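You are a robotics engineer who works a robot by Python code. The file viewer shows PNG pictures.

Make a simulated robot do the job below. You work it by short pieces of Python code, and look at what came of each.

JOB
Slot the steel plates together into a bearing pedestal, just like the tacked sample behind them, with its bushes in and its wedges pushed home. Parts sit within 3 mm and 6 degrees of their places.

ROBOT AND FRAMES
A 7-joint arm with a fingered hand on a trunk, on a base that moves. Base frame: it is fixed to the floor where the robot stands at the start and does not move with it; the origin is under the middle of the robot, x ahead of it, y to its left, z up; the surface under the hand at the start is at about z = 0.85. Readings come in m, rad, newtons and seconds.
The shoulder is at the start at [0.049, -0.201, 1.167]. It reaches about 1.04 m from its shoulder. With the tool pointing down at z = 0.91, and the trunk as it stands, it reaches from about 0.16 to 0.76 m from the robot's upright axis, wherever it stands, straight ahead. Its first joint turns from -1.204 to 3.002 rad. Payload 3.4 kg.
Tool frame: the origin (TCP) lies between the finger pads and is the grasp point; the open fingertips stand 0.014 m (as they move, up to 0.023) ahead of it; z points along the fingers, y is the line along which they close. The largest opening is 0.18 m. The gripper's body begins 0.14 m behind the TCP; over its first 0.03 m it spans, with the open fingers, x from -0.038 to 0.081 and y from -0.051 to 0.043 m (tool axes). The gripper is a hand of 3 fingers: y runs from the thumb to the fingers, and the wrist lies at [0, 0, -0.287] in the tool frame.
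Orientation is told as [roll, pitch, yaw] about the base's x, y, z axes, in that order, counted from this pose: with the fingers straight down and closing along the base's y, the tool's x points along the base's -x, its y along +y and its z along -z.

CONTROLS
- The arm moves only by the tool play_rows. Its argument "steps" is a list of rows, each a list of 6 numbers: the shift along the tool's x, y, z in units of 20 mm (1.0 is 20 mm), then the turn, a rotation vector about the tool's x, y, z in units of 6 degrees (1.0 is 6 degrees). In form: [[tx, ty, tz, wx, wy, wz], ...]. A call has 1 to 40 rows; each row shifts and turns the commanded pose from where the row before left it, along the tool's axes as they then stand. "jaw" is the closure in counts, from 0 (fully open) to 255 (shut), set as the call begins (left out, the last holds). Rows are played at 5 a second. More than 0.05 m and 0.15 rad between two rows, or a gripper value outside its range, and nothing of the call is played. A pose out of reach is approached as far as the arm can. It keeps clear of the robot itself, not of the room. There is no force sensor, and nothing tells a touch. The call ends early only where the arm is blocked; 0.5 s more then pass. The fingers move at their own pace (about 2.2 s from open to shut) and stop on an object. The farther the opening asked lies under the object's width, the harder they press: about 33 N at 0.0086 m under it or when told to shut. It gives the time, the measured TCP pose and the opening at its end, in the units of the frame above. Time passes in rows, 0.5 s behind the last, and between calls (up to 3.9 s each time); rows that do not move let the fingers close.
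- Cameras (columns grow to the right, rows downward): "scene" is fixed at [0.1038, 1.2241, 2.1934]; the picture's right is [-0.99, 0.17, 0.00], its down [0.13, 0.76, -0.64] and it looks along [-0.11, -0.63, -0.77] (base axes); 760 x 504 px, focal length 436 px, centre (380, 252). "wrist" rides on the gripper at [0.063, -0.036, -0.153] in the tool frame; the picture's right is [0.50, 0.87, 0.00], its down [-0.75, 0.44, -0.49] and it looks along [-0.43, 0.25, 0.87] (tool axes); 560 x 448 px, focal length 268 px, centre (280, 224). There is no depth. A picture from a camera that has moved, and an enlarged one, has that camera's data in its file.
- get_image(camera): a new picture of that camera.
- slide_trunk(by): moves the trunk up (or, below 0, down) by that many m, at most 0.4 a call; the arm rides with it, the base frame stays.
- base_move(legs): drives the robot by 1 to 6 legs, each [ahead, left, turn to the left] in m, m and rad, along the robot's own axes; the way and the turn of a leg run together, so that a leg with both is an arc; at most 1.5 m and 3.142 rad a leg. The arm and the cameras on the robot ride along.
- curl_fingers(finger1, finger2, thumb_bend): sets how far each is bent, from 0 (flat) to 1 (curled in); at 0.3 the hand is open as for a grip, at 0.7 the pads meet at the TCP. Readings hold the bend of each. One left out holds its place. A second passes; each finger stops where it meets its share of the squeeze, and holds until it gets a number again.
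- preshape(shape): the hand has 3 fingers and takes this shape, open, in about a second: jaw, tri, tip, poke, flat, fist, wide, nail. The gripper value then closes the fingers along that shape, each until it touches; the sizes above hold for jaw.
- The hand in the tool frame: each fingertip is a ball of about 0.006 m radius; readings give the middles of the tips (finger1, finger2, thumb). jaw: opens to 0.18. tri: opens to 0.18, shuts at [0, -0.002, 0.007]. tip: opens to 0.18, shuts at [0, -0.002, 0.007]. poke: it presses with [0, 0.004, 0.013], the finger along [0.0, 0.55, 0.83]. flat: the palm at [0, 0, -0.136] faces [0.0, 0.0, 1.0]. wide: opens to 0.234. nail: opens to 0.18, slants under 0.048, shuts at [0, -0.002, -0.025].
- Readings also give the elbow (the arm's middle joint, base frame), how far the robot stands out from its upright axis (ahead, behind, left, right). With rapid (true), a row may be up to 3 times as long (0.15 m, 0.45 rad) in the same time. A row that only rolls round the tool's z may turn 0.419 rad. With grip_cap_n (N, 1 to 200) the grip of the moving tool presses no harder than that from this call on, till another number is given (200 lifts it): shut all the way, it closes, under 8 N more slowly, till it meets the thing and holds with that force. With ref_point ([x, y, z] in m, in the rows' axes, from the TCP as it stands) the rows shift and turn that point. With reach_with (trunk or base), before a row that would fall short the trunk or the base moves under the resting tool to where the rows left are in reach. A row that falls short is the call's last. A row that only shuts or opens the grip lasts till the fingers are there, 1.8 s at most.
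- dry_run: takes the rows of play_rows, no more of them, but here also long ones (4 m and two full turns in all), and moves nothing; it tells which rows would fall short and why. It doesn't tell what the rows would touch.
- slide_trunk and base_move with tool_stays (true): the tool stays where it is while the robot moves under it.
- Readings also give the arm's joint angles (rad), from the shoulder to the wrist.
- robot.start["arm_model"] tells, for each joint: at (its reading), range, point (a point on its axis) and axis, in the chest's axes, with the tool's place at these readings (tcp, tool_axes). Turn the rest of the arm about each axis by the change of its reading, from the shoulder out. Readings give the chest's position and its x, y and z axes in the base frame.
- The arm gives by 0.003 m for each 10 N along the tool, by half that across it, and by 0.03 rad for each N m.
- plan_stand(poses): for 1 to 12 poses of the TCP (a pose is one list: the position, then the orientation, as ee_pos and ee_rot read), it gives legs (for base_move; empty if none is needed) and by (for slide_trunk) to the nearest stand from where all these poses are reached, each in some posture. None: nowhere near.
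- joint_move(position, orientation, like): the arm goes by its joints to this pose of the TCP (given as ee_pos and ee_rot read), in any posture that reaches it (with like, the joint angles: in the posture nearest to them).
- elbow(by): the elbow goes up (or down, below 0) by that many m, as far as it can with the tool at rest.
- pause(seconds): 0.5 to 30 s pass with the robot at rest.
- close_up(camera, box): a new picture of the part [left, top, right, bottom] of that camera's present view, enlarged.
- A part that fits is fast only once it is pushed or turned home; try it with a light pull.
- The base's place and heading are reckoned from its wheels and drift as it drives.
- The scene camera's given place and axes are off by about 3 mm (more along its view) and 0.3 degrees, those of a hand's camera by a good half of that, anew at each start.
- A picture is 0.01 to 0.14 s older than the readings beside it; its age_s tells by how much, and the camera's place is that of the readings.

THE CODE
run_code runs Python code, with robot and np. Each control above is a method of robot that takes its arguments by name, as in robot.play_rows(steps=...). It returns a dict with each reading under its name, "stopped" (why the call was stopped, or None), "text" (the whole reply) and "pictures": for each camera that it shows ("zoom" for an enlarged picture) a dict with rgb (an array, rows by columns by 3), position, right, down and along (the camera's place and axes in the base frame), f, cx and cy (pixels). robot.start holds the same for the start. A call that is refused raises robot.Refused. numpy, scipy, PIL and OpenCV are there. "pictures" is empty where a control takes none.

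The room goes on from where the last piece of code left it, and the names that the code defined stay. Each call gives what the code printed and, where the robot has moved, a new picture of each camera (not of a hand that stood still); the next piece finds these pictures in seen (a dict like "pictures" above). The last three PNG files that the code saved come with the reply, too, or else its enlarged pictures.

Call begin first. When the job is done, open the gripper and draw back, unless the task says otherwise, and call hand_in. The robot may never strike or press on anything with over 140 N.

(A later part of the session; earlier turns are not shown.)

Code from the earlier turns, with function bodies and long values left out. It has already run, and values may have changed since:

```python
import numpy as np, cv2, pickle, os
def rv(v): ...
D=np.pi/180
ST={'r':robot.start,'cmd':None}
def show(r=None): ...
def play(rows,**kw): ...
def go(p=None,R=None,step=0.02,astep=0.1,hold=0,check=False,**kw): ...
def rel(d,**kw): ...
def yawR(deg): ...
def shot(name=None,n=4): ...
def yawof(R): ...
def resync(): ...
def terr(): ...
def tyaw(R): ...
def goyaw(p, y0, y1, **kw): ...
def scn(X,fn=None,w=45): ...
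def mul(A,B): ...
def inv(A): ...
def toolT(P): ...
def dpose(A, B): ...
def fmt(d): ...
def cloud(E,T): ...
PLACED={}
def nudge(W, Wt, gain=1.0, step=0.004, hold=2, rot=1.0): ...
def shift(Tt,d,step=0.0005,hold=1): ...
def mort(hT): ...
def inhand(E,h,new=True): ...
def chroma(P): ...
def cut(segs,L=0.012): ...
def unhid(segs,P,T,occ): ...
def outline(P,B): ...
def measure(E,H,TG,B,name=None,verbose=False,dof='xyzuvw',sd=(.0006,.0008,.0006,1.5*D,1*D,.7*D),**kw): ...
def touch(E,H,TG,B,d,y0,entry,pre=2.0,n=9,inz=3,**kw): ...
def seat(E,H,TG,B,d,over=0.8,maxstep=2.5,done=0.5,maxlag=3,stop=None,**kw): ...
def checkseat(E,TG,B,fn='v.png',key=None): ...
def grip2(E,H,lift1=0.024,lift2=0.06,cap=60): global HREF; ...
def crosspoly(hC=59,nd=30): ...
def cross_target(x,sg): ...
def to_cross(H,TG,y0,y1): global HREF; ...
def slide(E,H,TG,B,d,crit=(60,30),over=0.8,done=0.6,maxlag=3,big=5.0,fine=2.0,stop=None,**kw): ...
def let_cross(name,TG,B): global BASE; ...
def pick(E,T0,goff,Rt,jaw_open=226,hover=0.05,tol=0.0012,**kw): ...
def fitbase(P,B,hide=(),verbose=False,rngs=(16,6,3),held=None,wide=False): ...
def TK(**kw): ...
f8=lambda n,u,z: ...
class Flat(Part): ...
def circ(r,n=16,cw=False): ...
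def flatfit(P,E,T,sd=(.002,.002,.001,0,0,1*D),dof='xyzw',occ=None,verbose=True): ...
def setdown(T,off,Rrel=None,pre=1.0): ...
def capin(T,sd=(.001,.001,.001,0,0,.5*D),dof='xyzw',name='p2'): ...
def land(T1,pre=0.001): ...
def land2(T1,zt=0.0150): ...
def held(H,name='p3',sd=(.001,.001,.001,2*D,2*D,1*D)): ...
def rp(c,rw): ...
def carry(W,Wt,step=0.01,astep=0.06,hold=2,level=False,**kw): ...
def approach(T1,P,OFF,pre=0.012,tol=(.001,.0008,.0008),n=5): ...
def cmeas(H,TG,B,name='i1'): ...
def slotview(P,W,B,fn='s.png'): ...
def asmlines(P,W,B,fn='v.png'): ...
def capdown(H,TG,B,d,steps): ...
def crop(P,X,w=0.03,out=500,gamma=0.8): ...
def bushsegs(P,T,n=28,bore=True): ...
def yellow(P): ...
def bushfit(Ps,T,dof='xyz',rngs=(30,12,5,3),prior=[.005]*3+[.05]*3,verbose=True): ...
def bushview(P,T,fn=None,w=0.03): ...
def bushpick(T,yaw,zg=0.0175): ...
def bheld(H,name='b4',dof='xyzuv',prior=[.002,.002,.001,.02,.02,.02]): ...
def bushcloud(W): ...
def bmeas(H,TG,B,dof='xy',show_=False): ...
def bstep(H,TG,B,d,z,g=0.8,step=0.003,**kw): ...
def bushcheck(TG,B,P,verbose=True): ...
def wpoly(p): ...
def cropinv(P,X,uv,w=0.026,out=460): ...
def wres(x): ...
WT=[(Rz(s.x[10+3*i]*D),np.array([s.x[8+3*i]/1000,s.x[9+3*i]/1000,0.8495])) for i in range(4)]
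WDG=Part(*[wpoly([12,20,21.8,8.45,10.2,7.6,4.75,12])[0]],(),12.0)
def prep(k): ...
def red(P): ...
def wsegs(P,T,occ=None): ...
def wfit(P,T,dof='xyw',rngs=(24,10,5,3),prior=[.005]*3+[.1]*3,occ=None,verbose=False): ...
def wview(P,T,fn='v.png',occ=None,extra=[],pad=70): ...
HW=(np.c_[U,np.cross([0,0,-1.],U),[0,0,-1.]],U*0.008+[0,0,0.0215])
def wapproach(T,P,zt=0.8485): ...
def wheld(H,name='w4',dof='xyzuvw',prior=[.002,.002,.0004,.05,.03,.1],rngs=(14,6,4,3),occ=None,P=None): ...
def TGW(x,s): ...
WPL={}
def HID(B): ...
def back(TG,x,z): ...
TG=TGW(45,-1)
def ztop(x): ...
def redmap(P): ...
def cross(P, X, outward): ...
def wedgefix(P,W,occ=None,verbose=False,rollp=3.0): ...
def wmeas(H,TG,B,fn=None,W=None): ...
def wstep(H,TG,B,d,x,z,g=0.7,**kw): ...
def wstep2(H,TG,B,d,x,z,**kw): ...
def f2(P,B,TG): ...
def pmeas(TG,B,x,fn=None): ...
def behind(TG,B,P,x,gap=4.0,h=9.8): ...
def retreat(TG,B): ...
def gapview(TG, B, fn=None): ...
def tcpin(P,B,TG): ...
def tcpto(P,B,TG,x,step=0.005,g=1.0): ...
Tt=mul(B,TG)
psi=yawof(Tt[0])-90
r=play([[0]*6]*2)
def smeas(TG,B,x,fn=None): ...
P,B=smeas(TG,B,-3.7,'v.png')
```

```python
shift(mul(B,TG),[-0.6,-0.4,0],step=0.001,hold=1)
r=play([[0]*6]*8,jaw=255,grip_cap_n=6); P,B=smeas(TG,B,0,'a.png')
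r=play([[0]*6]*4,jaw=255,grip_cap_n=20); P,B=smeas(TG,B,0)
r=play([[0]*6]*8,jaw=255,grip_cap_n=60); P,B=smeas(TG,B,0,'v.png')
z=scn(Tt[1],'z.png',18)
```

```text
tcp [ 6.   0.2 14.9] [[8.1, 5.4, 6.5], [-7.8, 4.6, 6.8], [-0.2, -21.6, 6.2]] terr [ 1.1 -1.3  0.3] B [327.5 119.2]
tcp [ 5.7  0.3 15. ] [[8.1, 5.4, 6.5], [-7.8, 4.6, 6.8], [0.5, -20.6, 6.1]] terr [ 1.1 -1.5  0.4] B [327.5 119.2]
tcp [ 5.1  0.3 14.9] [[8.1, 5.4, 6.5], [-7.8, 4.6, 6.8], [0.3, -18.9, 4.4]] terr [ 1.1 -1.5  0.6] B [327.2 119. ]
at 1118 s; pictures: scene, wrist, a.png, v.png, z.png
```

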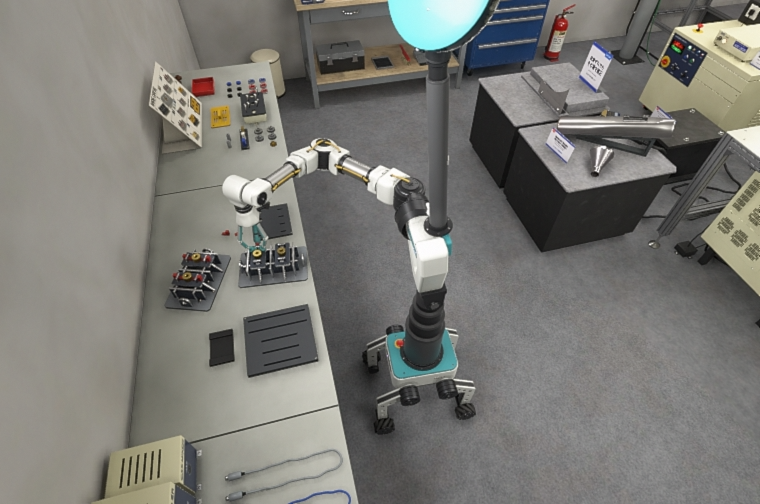

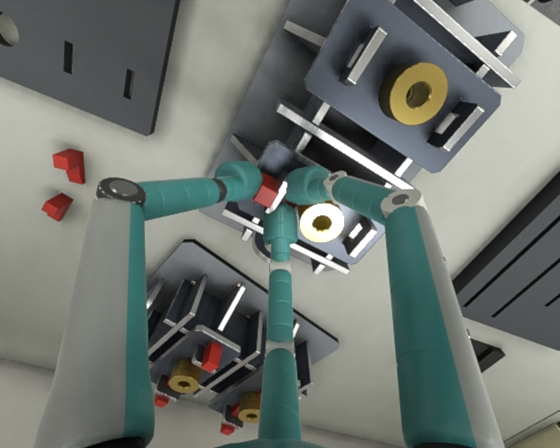

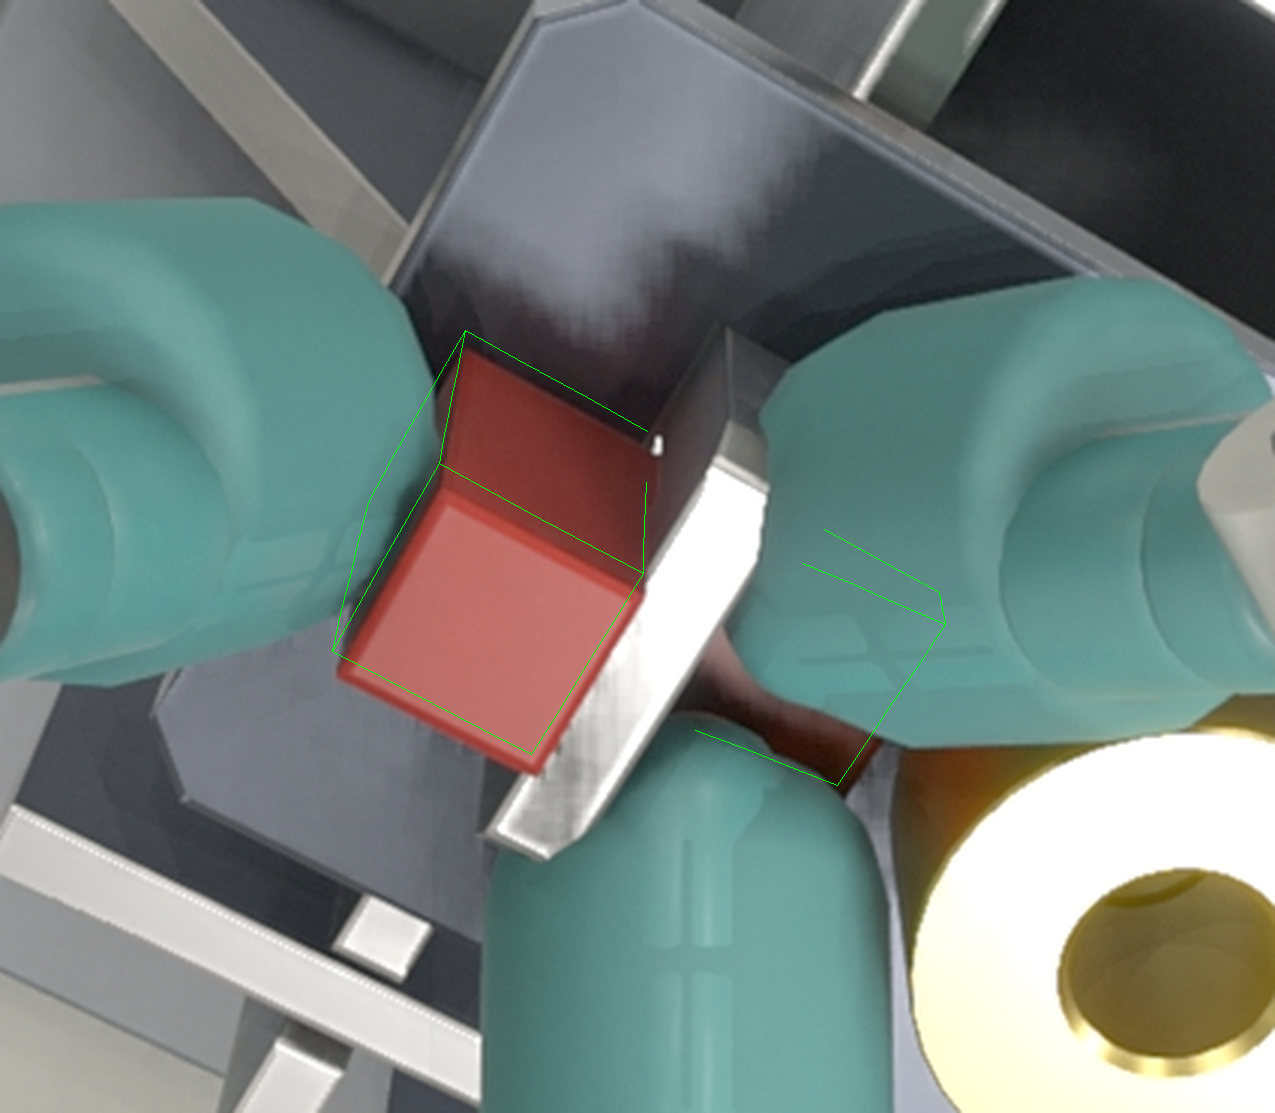

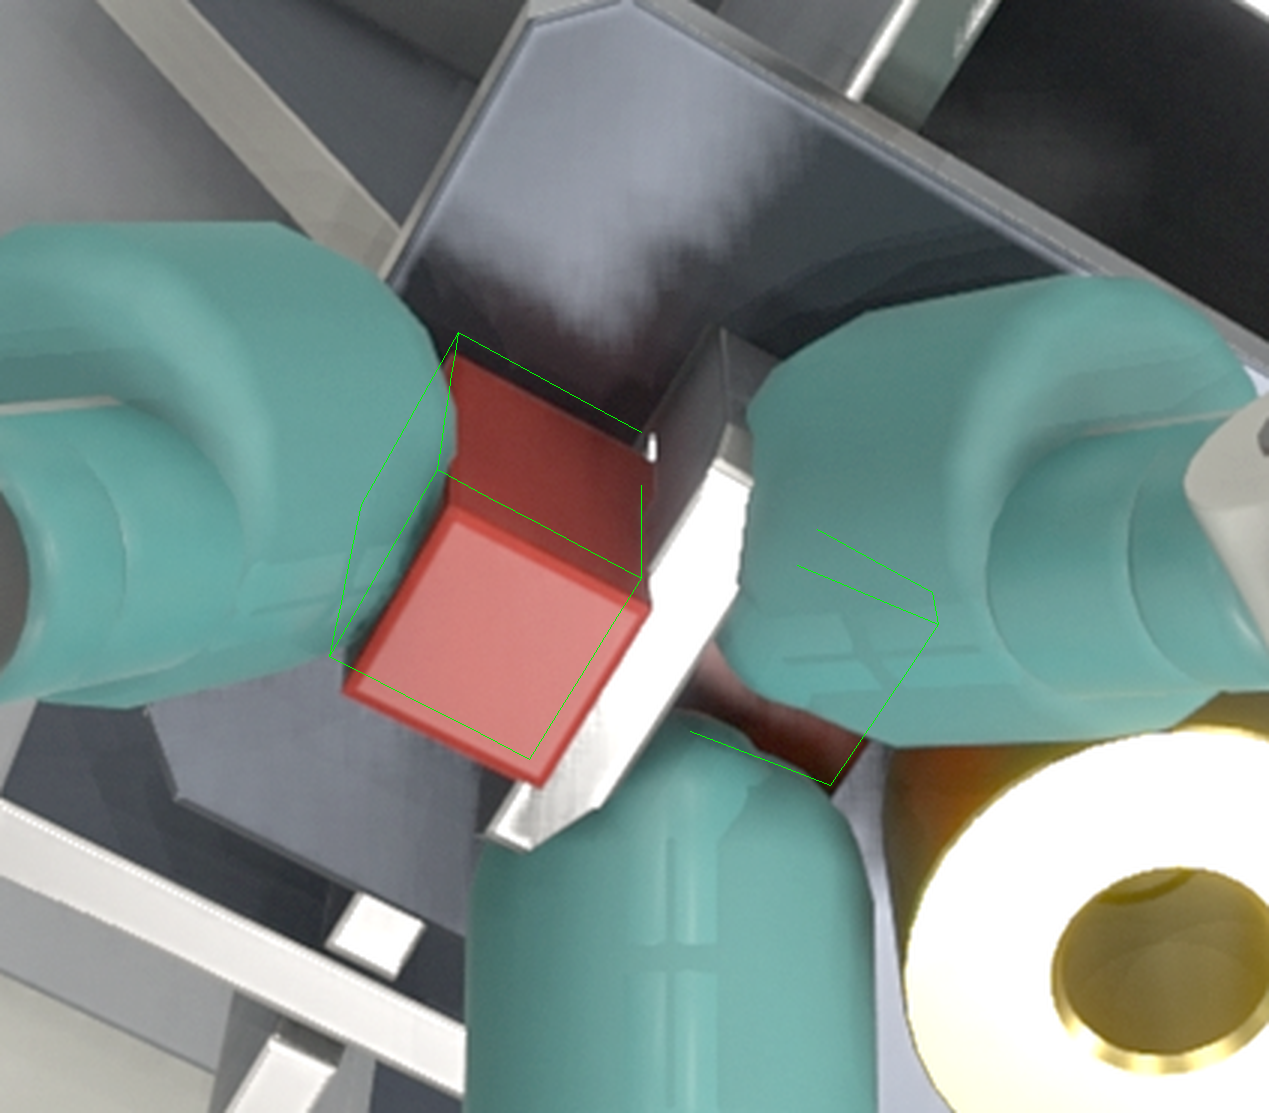

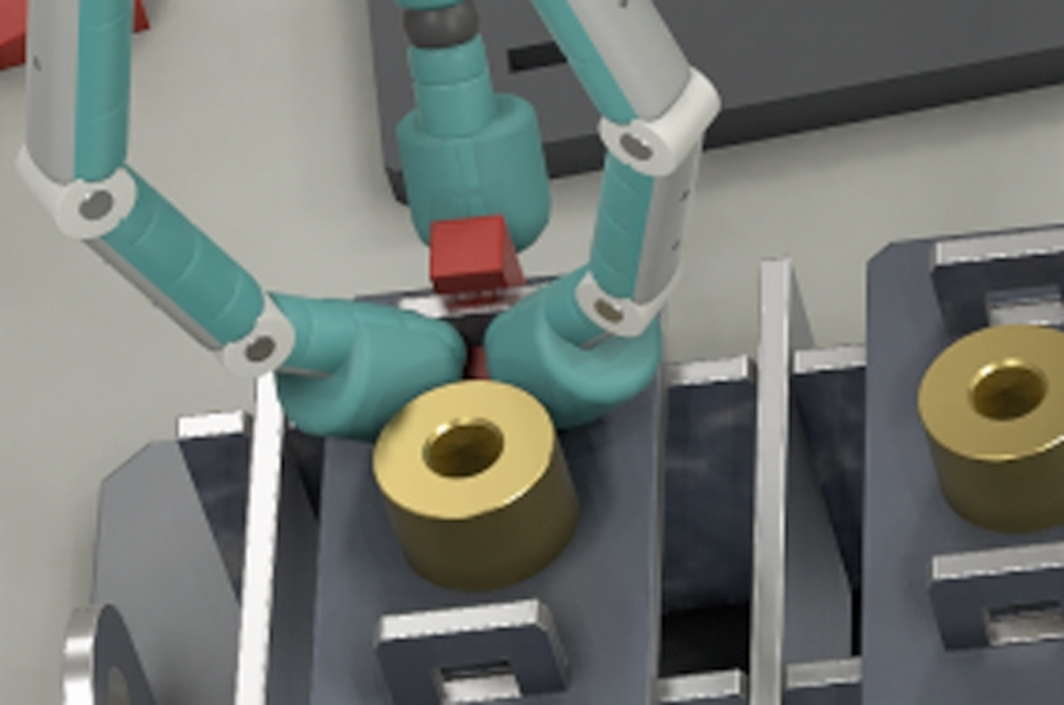

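```python
r=play([[0]*6]*2,jaw=255,grip_cap_n=5); r=play([[0]*6]*5,jaw=185)
P,B=smeas(TG,B,0,'a.png')
rel([0,0,0.034],step=0.006,hold=1)
psi=yawof(Tt[0])-210; resync()
goyaw(Tt[0]@np.array([-0.024,0,0.046])+Tt[1],tyaw(ST['cmd'][1]),psi,jaw=228); r=play([[0]*6]*2)
P,W,B,d,f=pmeas(TG,B,0); print(tcpin(P,B,TG))
tcpto(P,B,TG,[-24,-0.4,15.5])
P,W,B,d,f=pmeas(TG,B,0); print(tcpin(P,B,TG))
tcpto(P,B,TG,[-17,d[0][1],15],step=0.002)
P,W,B,d,f=pmeas(TG,B,0); print(tcpin(P,B,TG))
r=play([[0]*6]*4,jaw=255,grip_cap_n=3); print(r['fingertips'])
P,W,B,d,f=pmeas(TG,B,0)
shift(mul(B,TG),[-2,0,0],step=0.001,hold=2); print(ST['r']['fingertips'])
P,W,B,d,f=pmeas(TG,B,0,'v.png'); print(tcpin(P,B,TG))
```

```text
tcp [ 5.6  0.  14.8] [[26.9, 15.1, 7.9], [-26.6, 15.6, 6.8], [0.6, -31.7, 7.8]] terr [ 1.3 -1.5  0.2] B [327.3 118.7]
wedge mm [-0.09 -0.38 -0.  ] deg [-0.09  0.    0.12] | finger [-38.9  -1.4  38.9] tip [-14.5   7.9   7.5] terr [1.4 0.6 1.8] B [328.2 119.3] -1.86
[-22.4002  -1.7032  39.2743]
wedge mm [-0.17 -0.44  0.  ] deg [-0.21 -0.    0.23] | finger [-41.3   0.2  15.2] tip [-14.5   7.9   7.5] terr [1.5 0.8 1.4] B [327.9 120.5] -1.88
[-24.7392  -0.0927  15.6113]
wedge mm [-0.27 -0.36  0.  ] deg [0.1  0.   0.01] | finger [-32.9   0.3  14.5] tip [-14.5   7.9   7.5] terr [ 0.3 -0.1  2. ] B [325.5 119.7] -1.88
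[-16.4153  -0.0007  14.9335]
[[0.0096, 0.0067, 0.0068], [-0.0014, 0.0007, 0.0059], [-0.0002, -0.0123, 0.006]]
wedge mm [-1.47 -0.29 -0.  ] deg [-0.29 -0.   -1.14] | finger [-17.7  -0.1  15.6] tip [-1.4  0.7  5.9] terr [0.5 0.1 1.5] B [325.6 119.7] -1.88
[[0.0096, 0.0067, 0.0068], [-0.0014, 0.0007, 0.0059], [-0.0002, -0.0123, 0.006]]
wedge mm [-3.17 -0.27 -0.  ] deg [-0.26 -0.   -1.02] | finger [-19.4  -0.1  15.4] tip [-1.4  0.7  5.9] terr [0.9 1.  1.6] B [327.7 120. ] -1.92
[-17.8774  -0.1913  14.3138]
at 1132 s; pictures: scene, wrist, a.png, v.png
```

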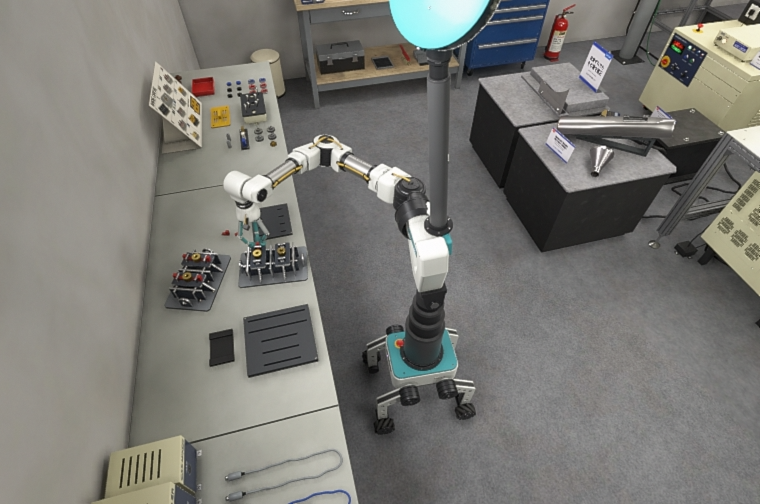

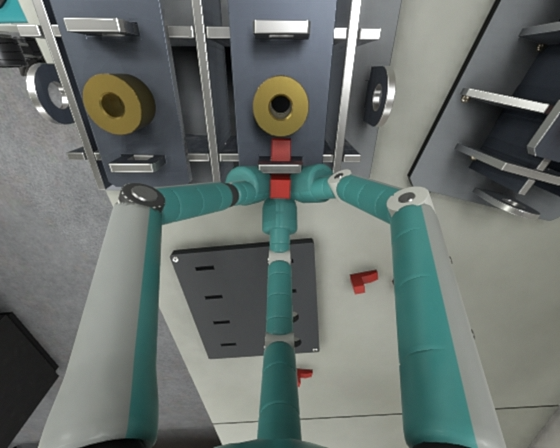

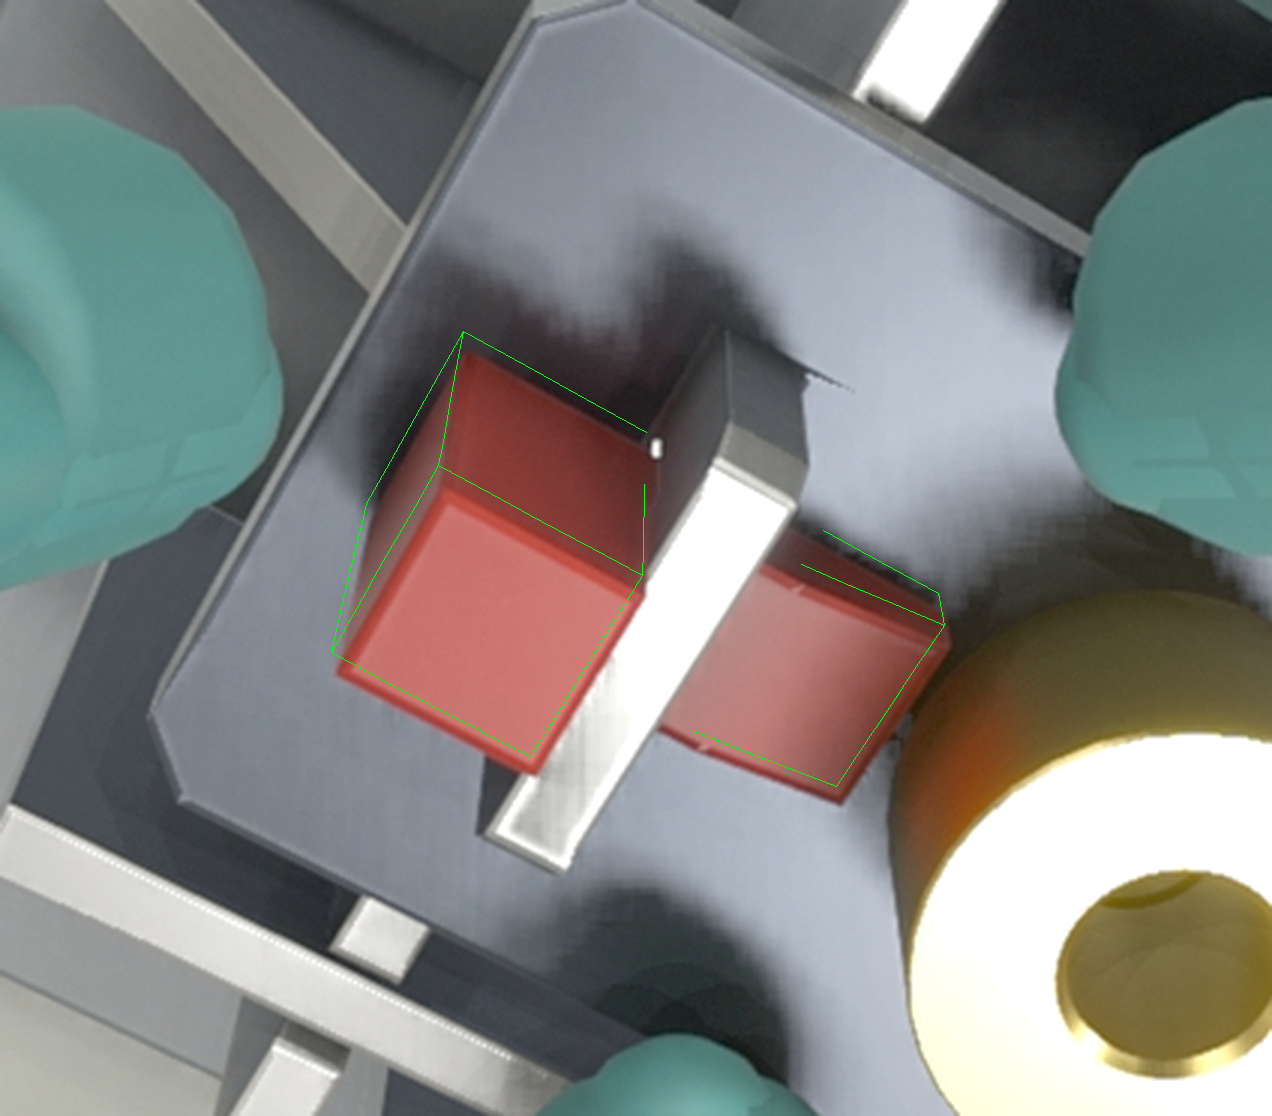

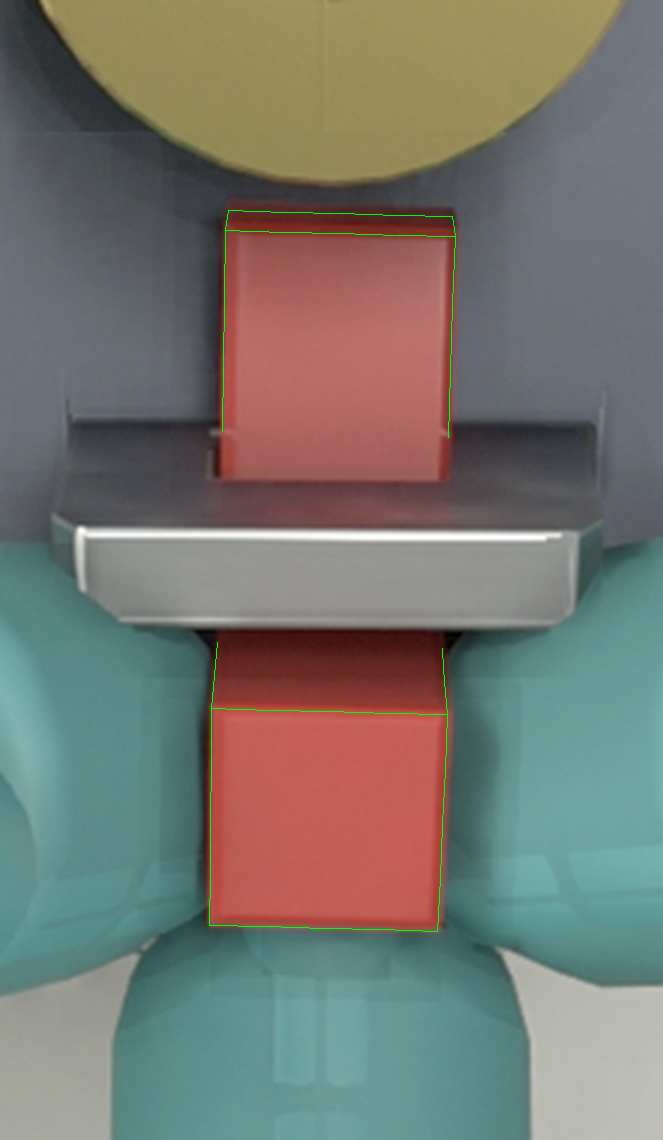

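```python
def pushhome(TG,B,x,over=3.0):
    r=play([[0]*6]*4,jaw=145,grip_cap_n=200)
    P,W,B,d,f=pmeas(TG,B,x)
    P,W,B,d,f=behind(TG,B,P,d[0][0])
    for i in range(8):
        need=(-17.3+over)-f[0]
        if need<0.7: break
        shift(mul(B,TG),[min(need,3.5),-f[1]*.4,(9.8-f[2])*.4],step=0.001,hold=2); P,W,B,d,f=pmeas(TG,B,d[0][0])
    retreat(TG,B)
    return gapview(TG,B,'g.png')
r=play([[0]*6]*3,jaw=227)
shift(mul(B,TG),[-2,0,0],step=0.002); shift(mul(B,TG),[0,0,28],step=0.005,hold=1)
P,B,a=pushhome(TG,B,-3)
WPL['A-']=TG; BASE=B
```

```text
wedge mm [-3.  -0.3  0. ] deg [-0.31  0.   -0.92] | finger [-64.9   0.8  42.7] tip [-39.1  21.4   7.3] terr [ 0.4 -0.4  1.5] B [327.4 119.4] -1.94
wedge mm [-3.52 -0.26 -0.  ] deg [-0.18 -0.   -1.05] | finger [-26.1   0.1  12.8] tip [-39.1  21.4   7.3] terr [-0.9  0.3  1.9] B [327.1 120.3] -1.94
wedge mm [-3.56 -0.24 -0.  ] deg [-0.11 -0.   -1.08] | finger [-23.2  -1.    9.5] tip [-39.1  21.4   7.3] terr [ 1.1 -0.8  2.1] B [327.8 118.9] -1.9
wedge mm [-2.96 -0.24  0.  ] deg [-0.22  0.   -0.84] | finger [-19.7  -1.5   9.1] tip [-38.8  22.9   6.8] terr [ 0.7 -0.4  1.3] B [328.  118.3] -1.89
wedge mm [-0.85  0.08  0.  ] deg [-0.04  0.   -0.82] | finger [-17.4  -1.1   8.7] tip [-39.7  23.8   7.9] terr [-0.6  1.2  0.8] B [328.9 120.1] -1.97
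wedge mm [-0.61  0.08 -0.  ] deg [-0.11 -0.    0.05] | finger [-15.3  -0.2  10.2] tip [-39.3  23.    6.3] terr [-0.5  1.1  1.6] B [329.4 119.4] -1.98
wedge mm [-0.6   0.12 -0.  ] deg [-0.14  0.    0.12] | finger [-16.4  -0.2  10.5] tip [-41.1  24.4   6.4] terr [-0.2  0.8  1.2] B [327.5 119.7] -1.94
wedge mm [-0.62  0.15 -0.  ] deg [-0.13  0.    0.17] | finger [-15.8   0.6   9.5] tip [-41.5  23.    7. ] terr [ 0.6 -1.1  0.8] B [328.3 119.7] -1.95
wedge mm [-0.61  0.17 -0.  ] deg [-0.02  0.    0.04] | finger [-14.1   0.4   9.7] tip [-40.3  22.9   7.2] terr [ 0.2 -0.7  1.6] B [327.5 119.3] -1.93
camera over gap [ -1.1   2.3 205.6]
at 1154 s; pictures: scene, wrist, g.png
```

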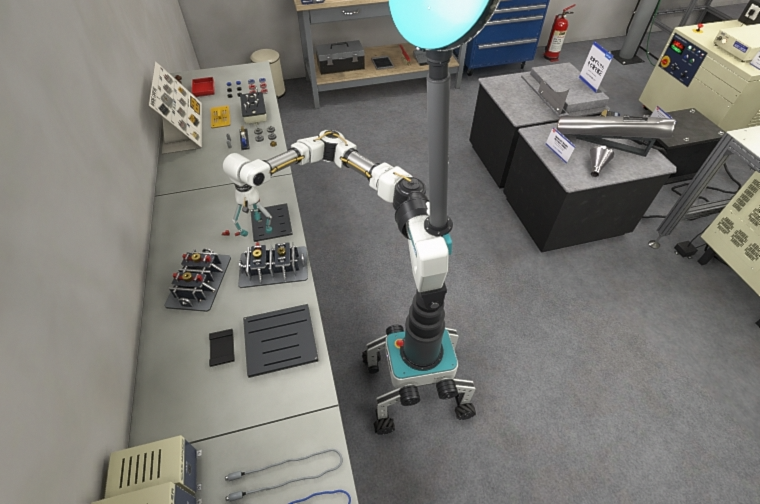

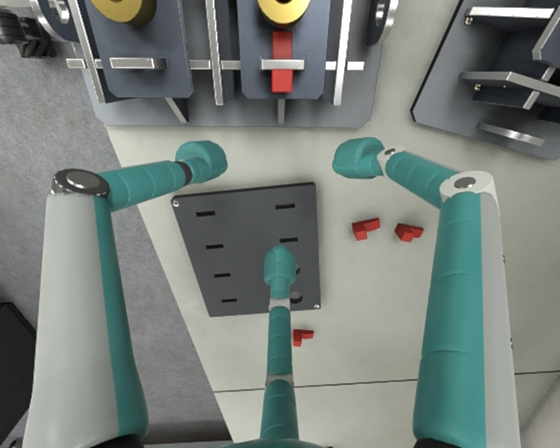

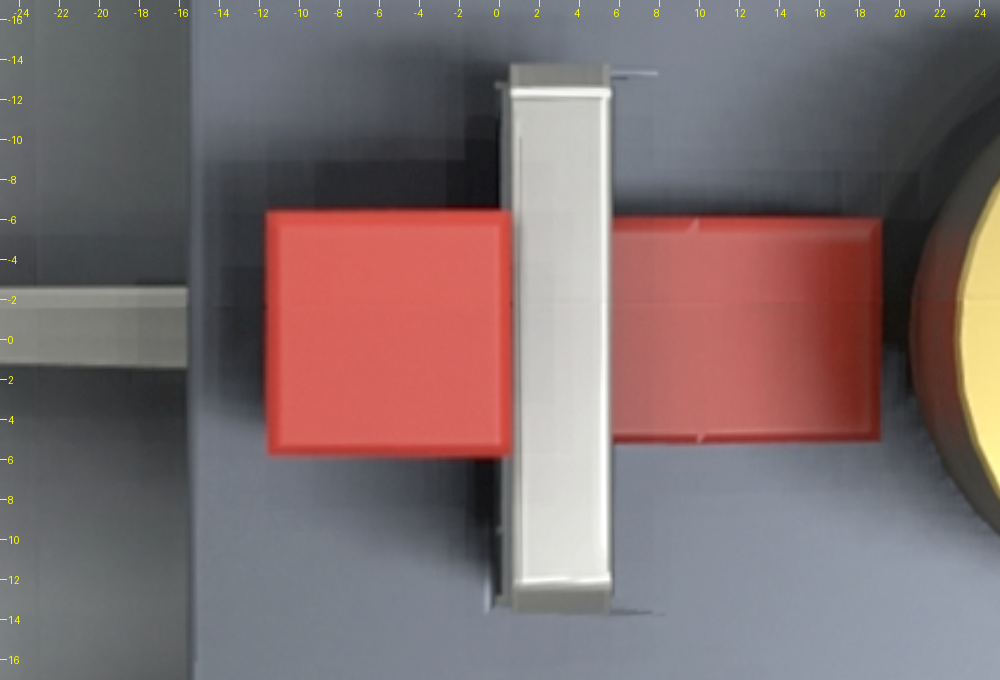

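```python
def wpick(i,psi0):
    T=WT[i]; psi=yawof(T[0])-210; Rt=yawR(psi); resync()
    pg=T[1]-Rt@HW[1]; z=max(ST['cmd'][0][2],0.985); rel([0,0,z-ST['cmd'][0][2]])
    goyaw([pg[0],pg[1],0.97],psi0,psi,jaw=195); go(pg+[0,0,0.05],Rt,hold=2,check=True); show()
    P=shot('w2'); T=wfit(P,(T[0],np.array([*T[1][:2],0.8485])),'xyw',verbose=True); print(T[1],yawof(T[0])); WT[i]=T
    P,T,H=wapproach(T,P)
    r=play([[0]*6]*5,jaw=255,grip_cap_n=4); r=play([[0]*6]*3,jaw=255,grip_cap_n=12)
    rel([0,0,0.01],step=0.003); rel([0,0,0.025],step=0.01,hold=2)
    P,W,H=wheld(H,dof='xyw',rngs=(20,10,5,3))
    W=wedgefix(P,W,verbose=True); H=mul(inv(toolT(P)),W); print(fmt(dpose(H,HW)))
    wview(P,W,pad=110); return P,W,H,psi
P,W,H,psi=wpick(1,tyaw(ST['cmd'][1]))
```

```text
t 1159.0 pos [ 0.4595 -0.0833  0.9226] rpy° [  0.29   0.06 162.2 ] w 0.0422 q [ 1.7   0.81 -1.49  1.18  1.54 -1.68  2.24]  
fit d(mm) [-0.06 -0.02  0.  ] turn° [0.   0.   0.01] n [104, 29] inl 0.85 med 0.46
[ 0.4637 -0.0825  0.8485] 12.287878635988355
wedge in tool mm [ -0.87  -0.57 -17.74] deg [ 0.24 -0.14  0.02]
wedge in tool mm [1.5  0.06 1.49] deg [ 0.28 -0.13 -0.05]
wedge in tool mm [ 1.   -0.03  0.82] deg [ 0.18 -0.19 -0.03]
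wedge in tool mm [ 0.62 -0.06  0.33] deg [ 0.19 -0.18 -0.07]
wedge in hand mm [ 4.98 -0.88  0.33] deg [ 0.19 -0.18  1.03] [[9.9, 5.7, 6.8], [-0.3, 0.4, 6.3], [0.3, -9.5, 5.9]]
   fix: n blade 26 n head 15 width 11.89 back 5
mm [ 5.83 -0.5   0.34] deg [ 1.29 -0.17  0.03]
at 1169 s; pictures: scene, wrist, v.png
```

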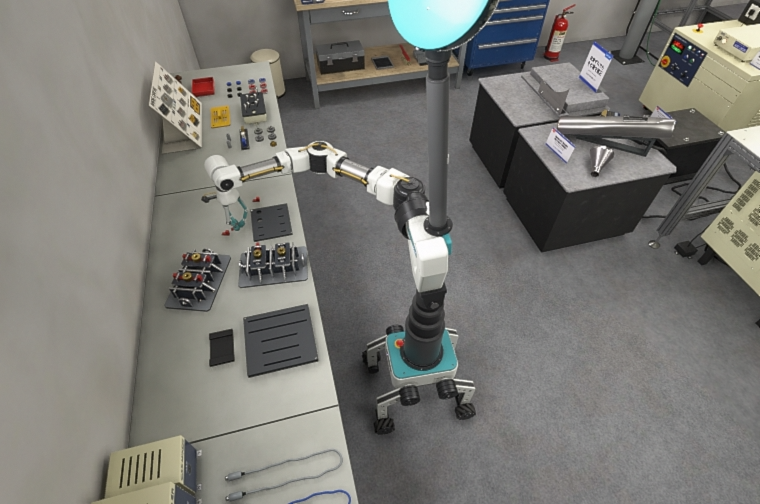

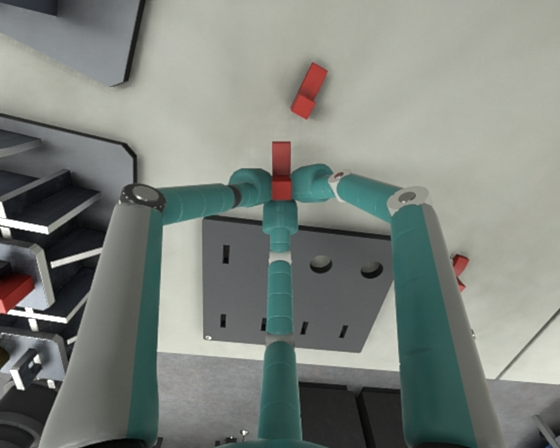

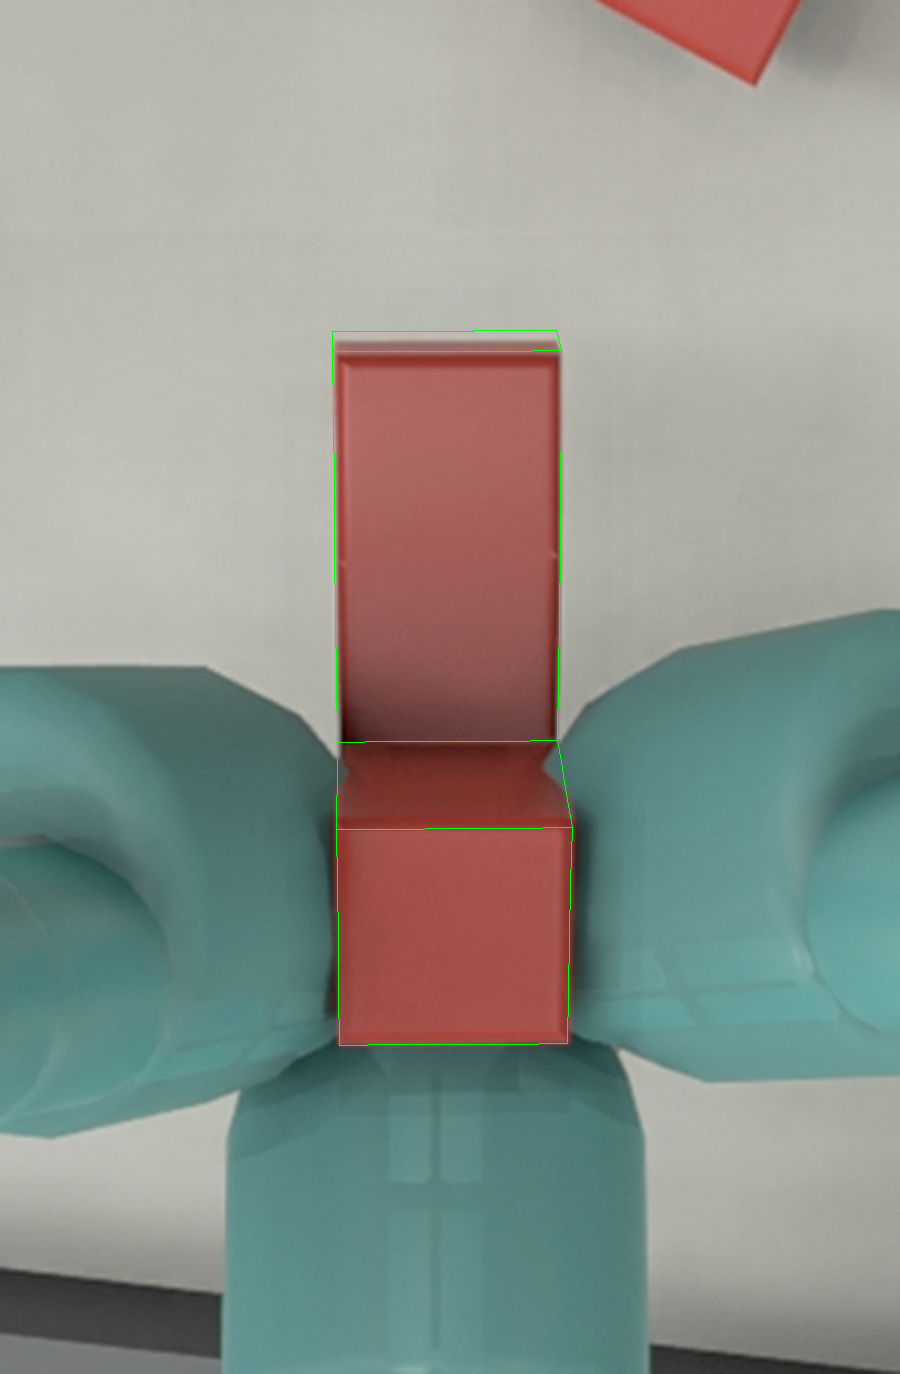

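```python
def wcarry(H,TG,psi0,turn):
    Tt=mul(BASE,back(TG,26,14)); resync(); rel([0,0,0.99-ST['cmd'][0][2]],step=0.02)
    psi1=yawof(Tt[0])-210+turn-dpose(H,HW)[1][2]; Rt=yawR(psi1); pg=Tt[1]-Rt@H[1]; print(psi0,psi1)
    goyaw([pg[0],pg[1],0.99],psi0,psi1); go(pg+[0,0,0.015],Rt,step=0.01,hold=2); show()
    P,H,W,B,d=wmeas(H,TG,BASE)
    ST['TT']=toolT(P); nudge(W,mul(B,mul(back(TG,25,9),(rv([d[1][0]*D,d[1][1]*D,0]),np.zeros(3)))),step=0.005)
    P,H,W,B,d=wmeas(H,TG,B)
    shift(mul(B,TG),[-23.5-d[0][0],-d[2]*.8,3.5-d[0][2]],step=0.002,hold=2)
    P,H,W,B,d=wmeas(H,TG,B,fn='v.png'); return P,H,W,B,d,psi1
TG=TGW(-45,-1)
P,H,W,B,d,psi=wcarry(H,TG,psi,0)
z=scn(W[1],'z.png',18)
```

```text
-197.61332644781464 -121.8925119594849
t 1173.8 pos [0.2797 0.0431 0.9752] rpy° [  -0.11   -0.06 -122.04] w 0.0091 q [ 1.74  1.11 -1.38  2.07  1.72 -1.78  1.53]  
   fix: n blade 26 n head 15 width 12.08 back 5
   wedge-seat mm [-25.78   0.29  28.98] deg [ 1.73 -0.17 -0.09] tip side 0.17 | in hand mm [ 5.99 -0.42  0.34] deg [ 1.72 -0.17  0.08] terr [-1.4 -0.8  2.2]
   fix: n blade 26 n head 15 width 12.12 back 5
   wedge-seat mm [-23.99  -1.62   8.85] deg [ 1.34 -0.15 -0.01] tip side -1.70 | in hand mm [ 5.97 -0.42  0.34] deg [ 1.34 -0.17  0.17] terr [-0.6 -0.7 -0. ]
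   fix: n blade 26 n head 15 width 12.13 back 5
   wedge-seat mm [-23.16   0.73   2.18] deg [ 1.31 -0.15  0.05] tip side 0.67 | in hand mm [ 5.95 -0.44  0.34] deg [ 1.28 -0.17  0.23] terr [-1.1  0.1 -1.9]
at 1176 s; pictures: scene, wrist, v.png, z.png
```

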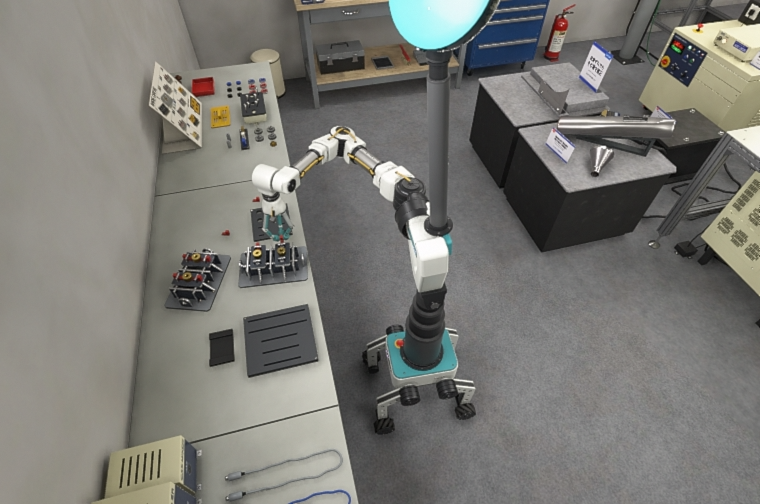

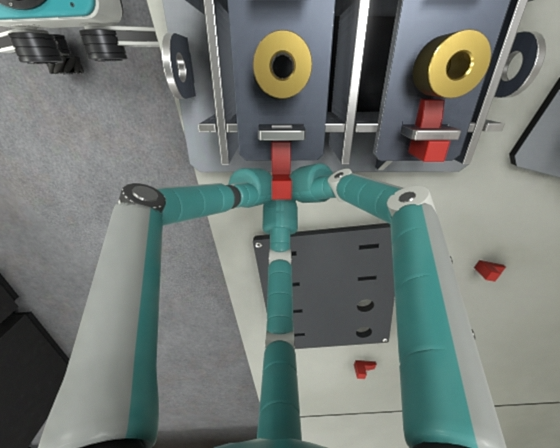

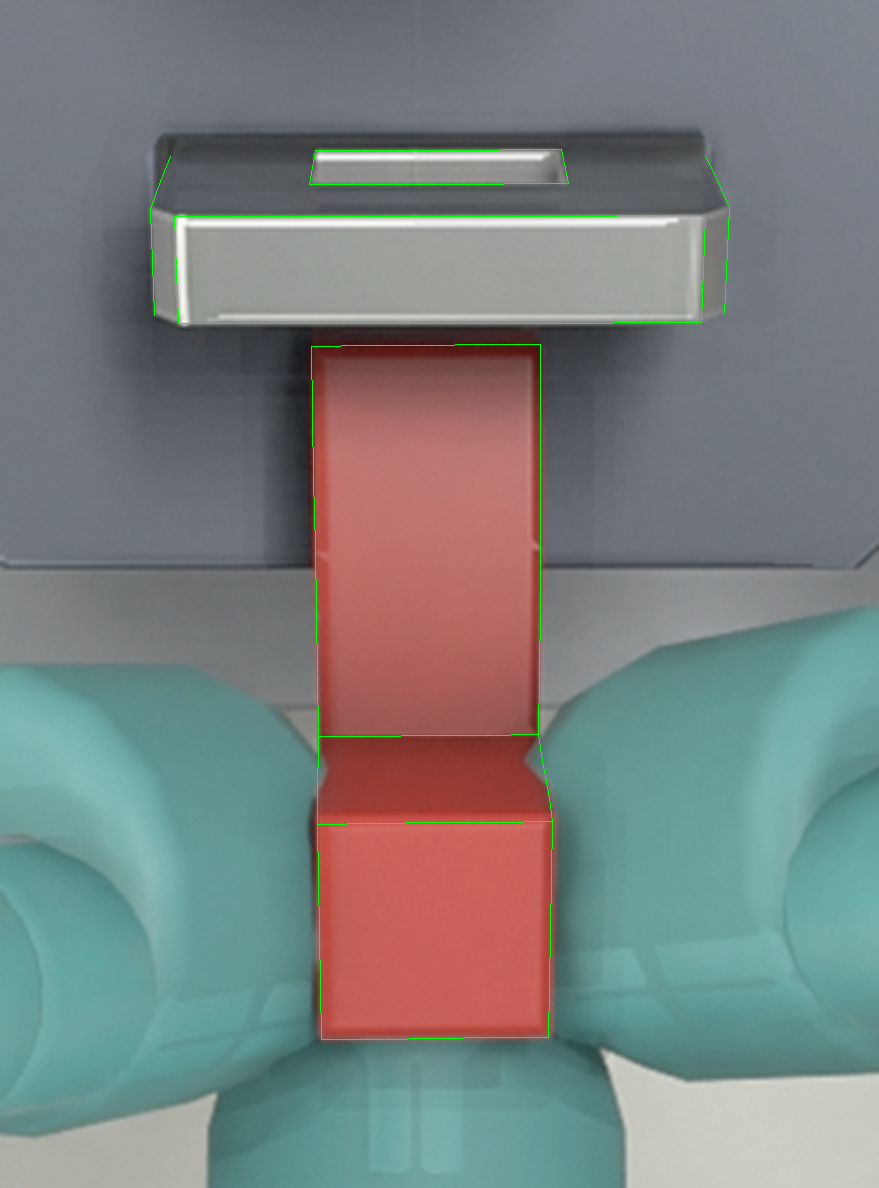

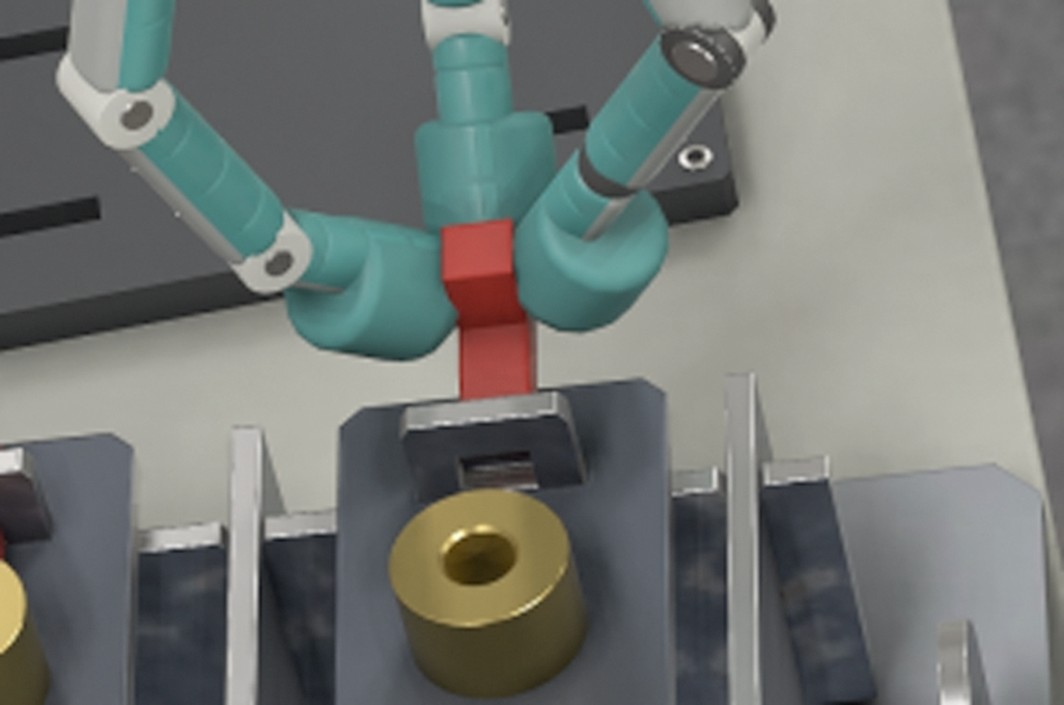

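```python
def wenter(H,TG,B,d):
    P,H,W,B,d=wstep(H,TG,B,d,-21.8,2.2,g=0.6)
    for i in range(4):
        if abs(d[2])<0.35: break
        P,H,W,B,d=wstep(H,TG,B,d,-21.5,2.2,g=0.55)
    H0=H
    for x,z in((-18.5,2.2),(-15.5,2.0)):
        P,H,W,B,d=wstep(H,TG,B,d,x,z,g=0.5,fn='v.png')
        e=dpose(H,H0)
        if abs(e[0][0])>1.0 or abs(e[1][2])>2.5: print('caught?'); break
    return P,H,W,B,d
P,H,W,B,d=wenter(H,TG,B,d)
z=scn(W[1],'z.png',18)
```

```text
fix: n blade 26 n head 15 width 12.13 back 5
   wedge-seat mm [-22.15   0.16   2.64] deg [ 1.34 -0.16  0.04] tip side 0.10 | in hand mm [ 5.98 -0.41  0.35] deg [ 1.31 -0.17  0.21] terr [-1.7  0.8 -1.4]
   fix: n blade 22 n head 15 width 12.11 back 5
   wedge-seat mm [-18.87  -0.69   2.72] deg [ 1.22 -0.17  0.36] tip side -0.63 | in hand mm [ 5.99 -0.27  0.35] deg [ 1.17 -0.18  0.57] terr [-0.6 -1.1 -0.3]
   fix: n blade 16 n head 15 width 12.11 back 5
   wedge-seat mm [-15.27   0.31   1.36] deg [ 1.4  -0.19  0.26] tip side 0.32 | in hand mm [ 6.   -0.22  0.35] deg [ 1.3  -0.18  0.45] terr [ 0.3 -0.3 -0.6]
at 1180 s; pictures: scene, wrist, v.png, z.png
```

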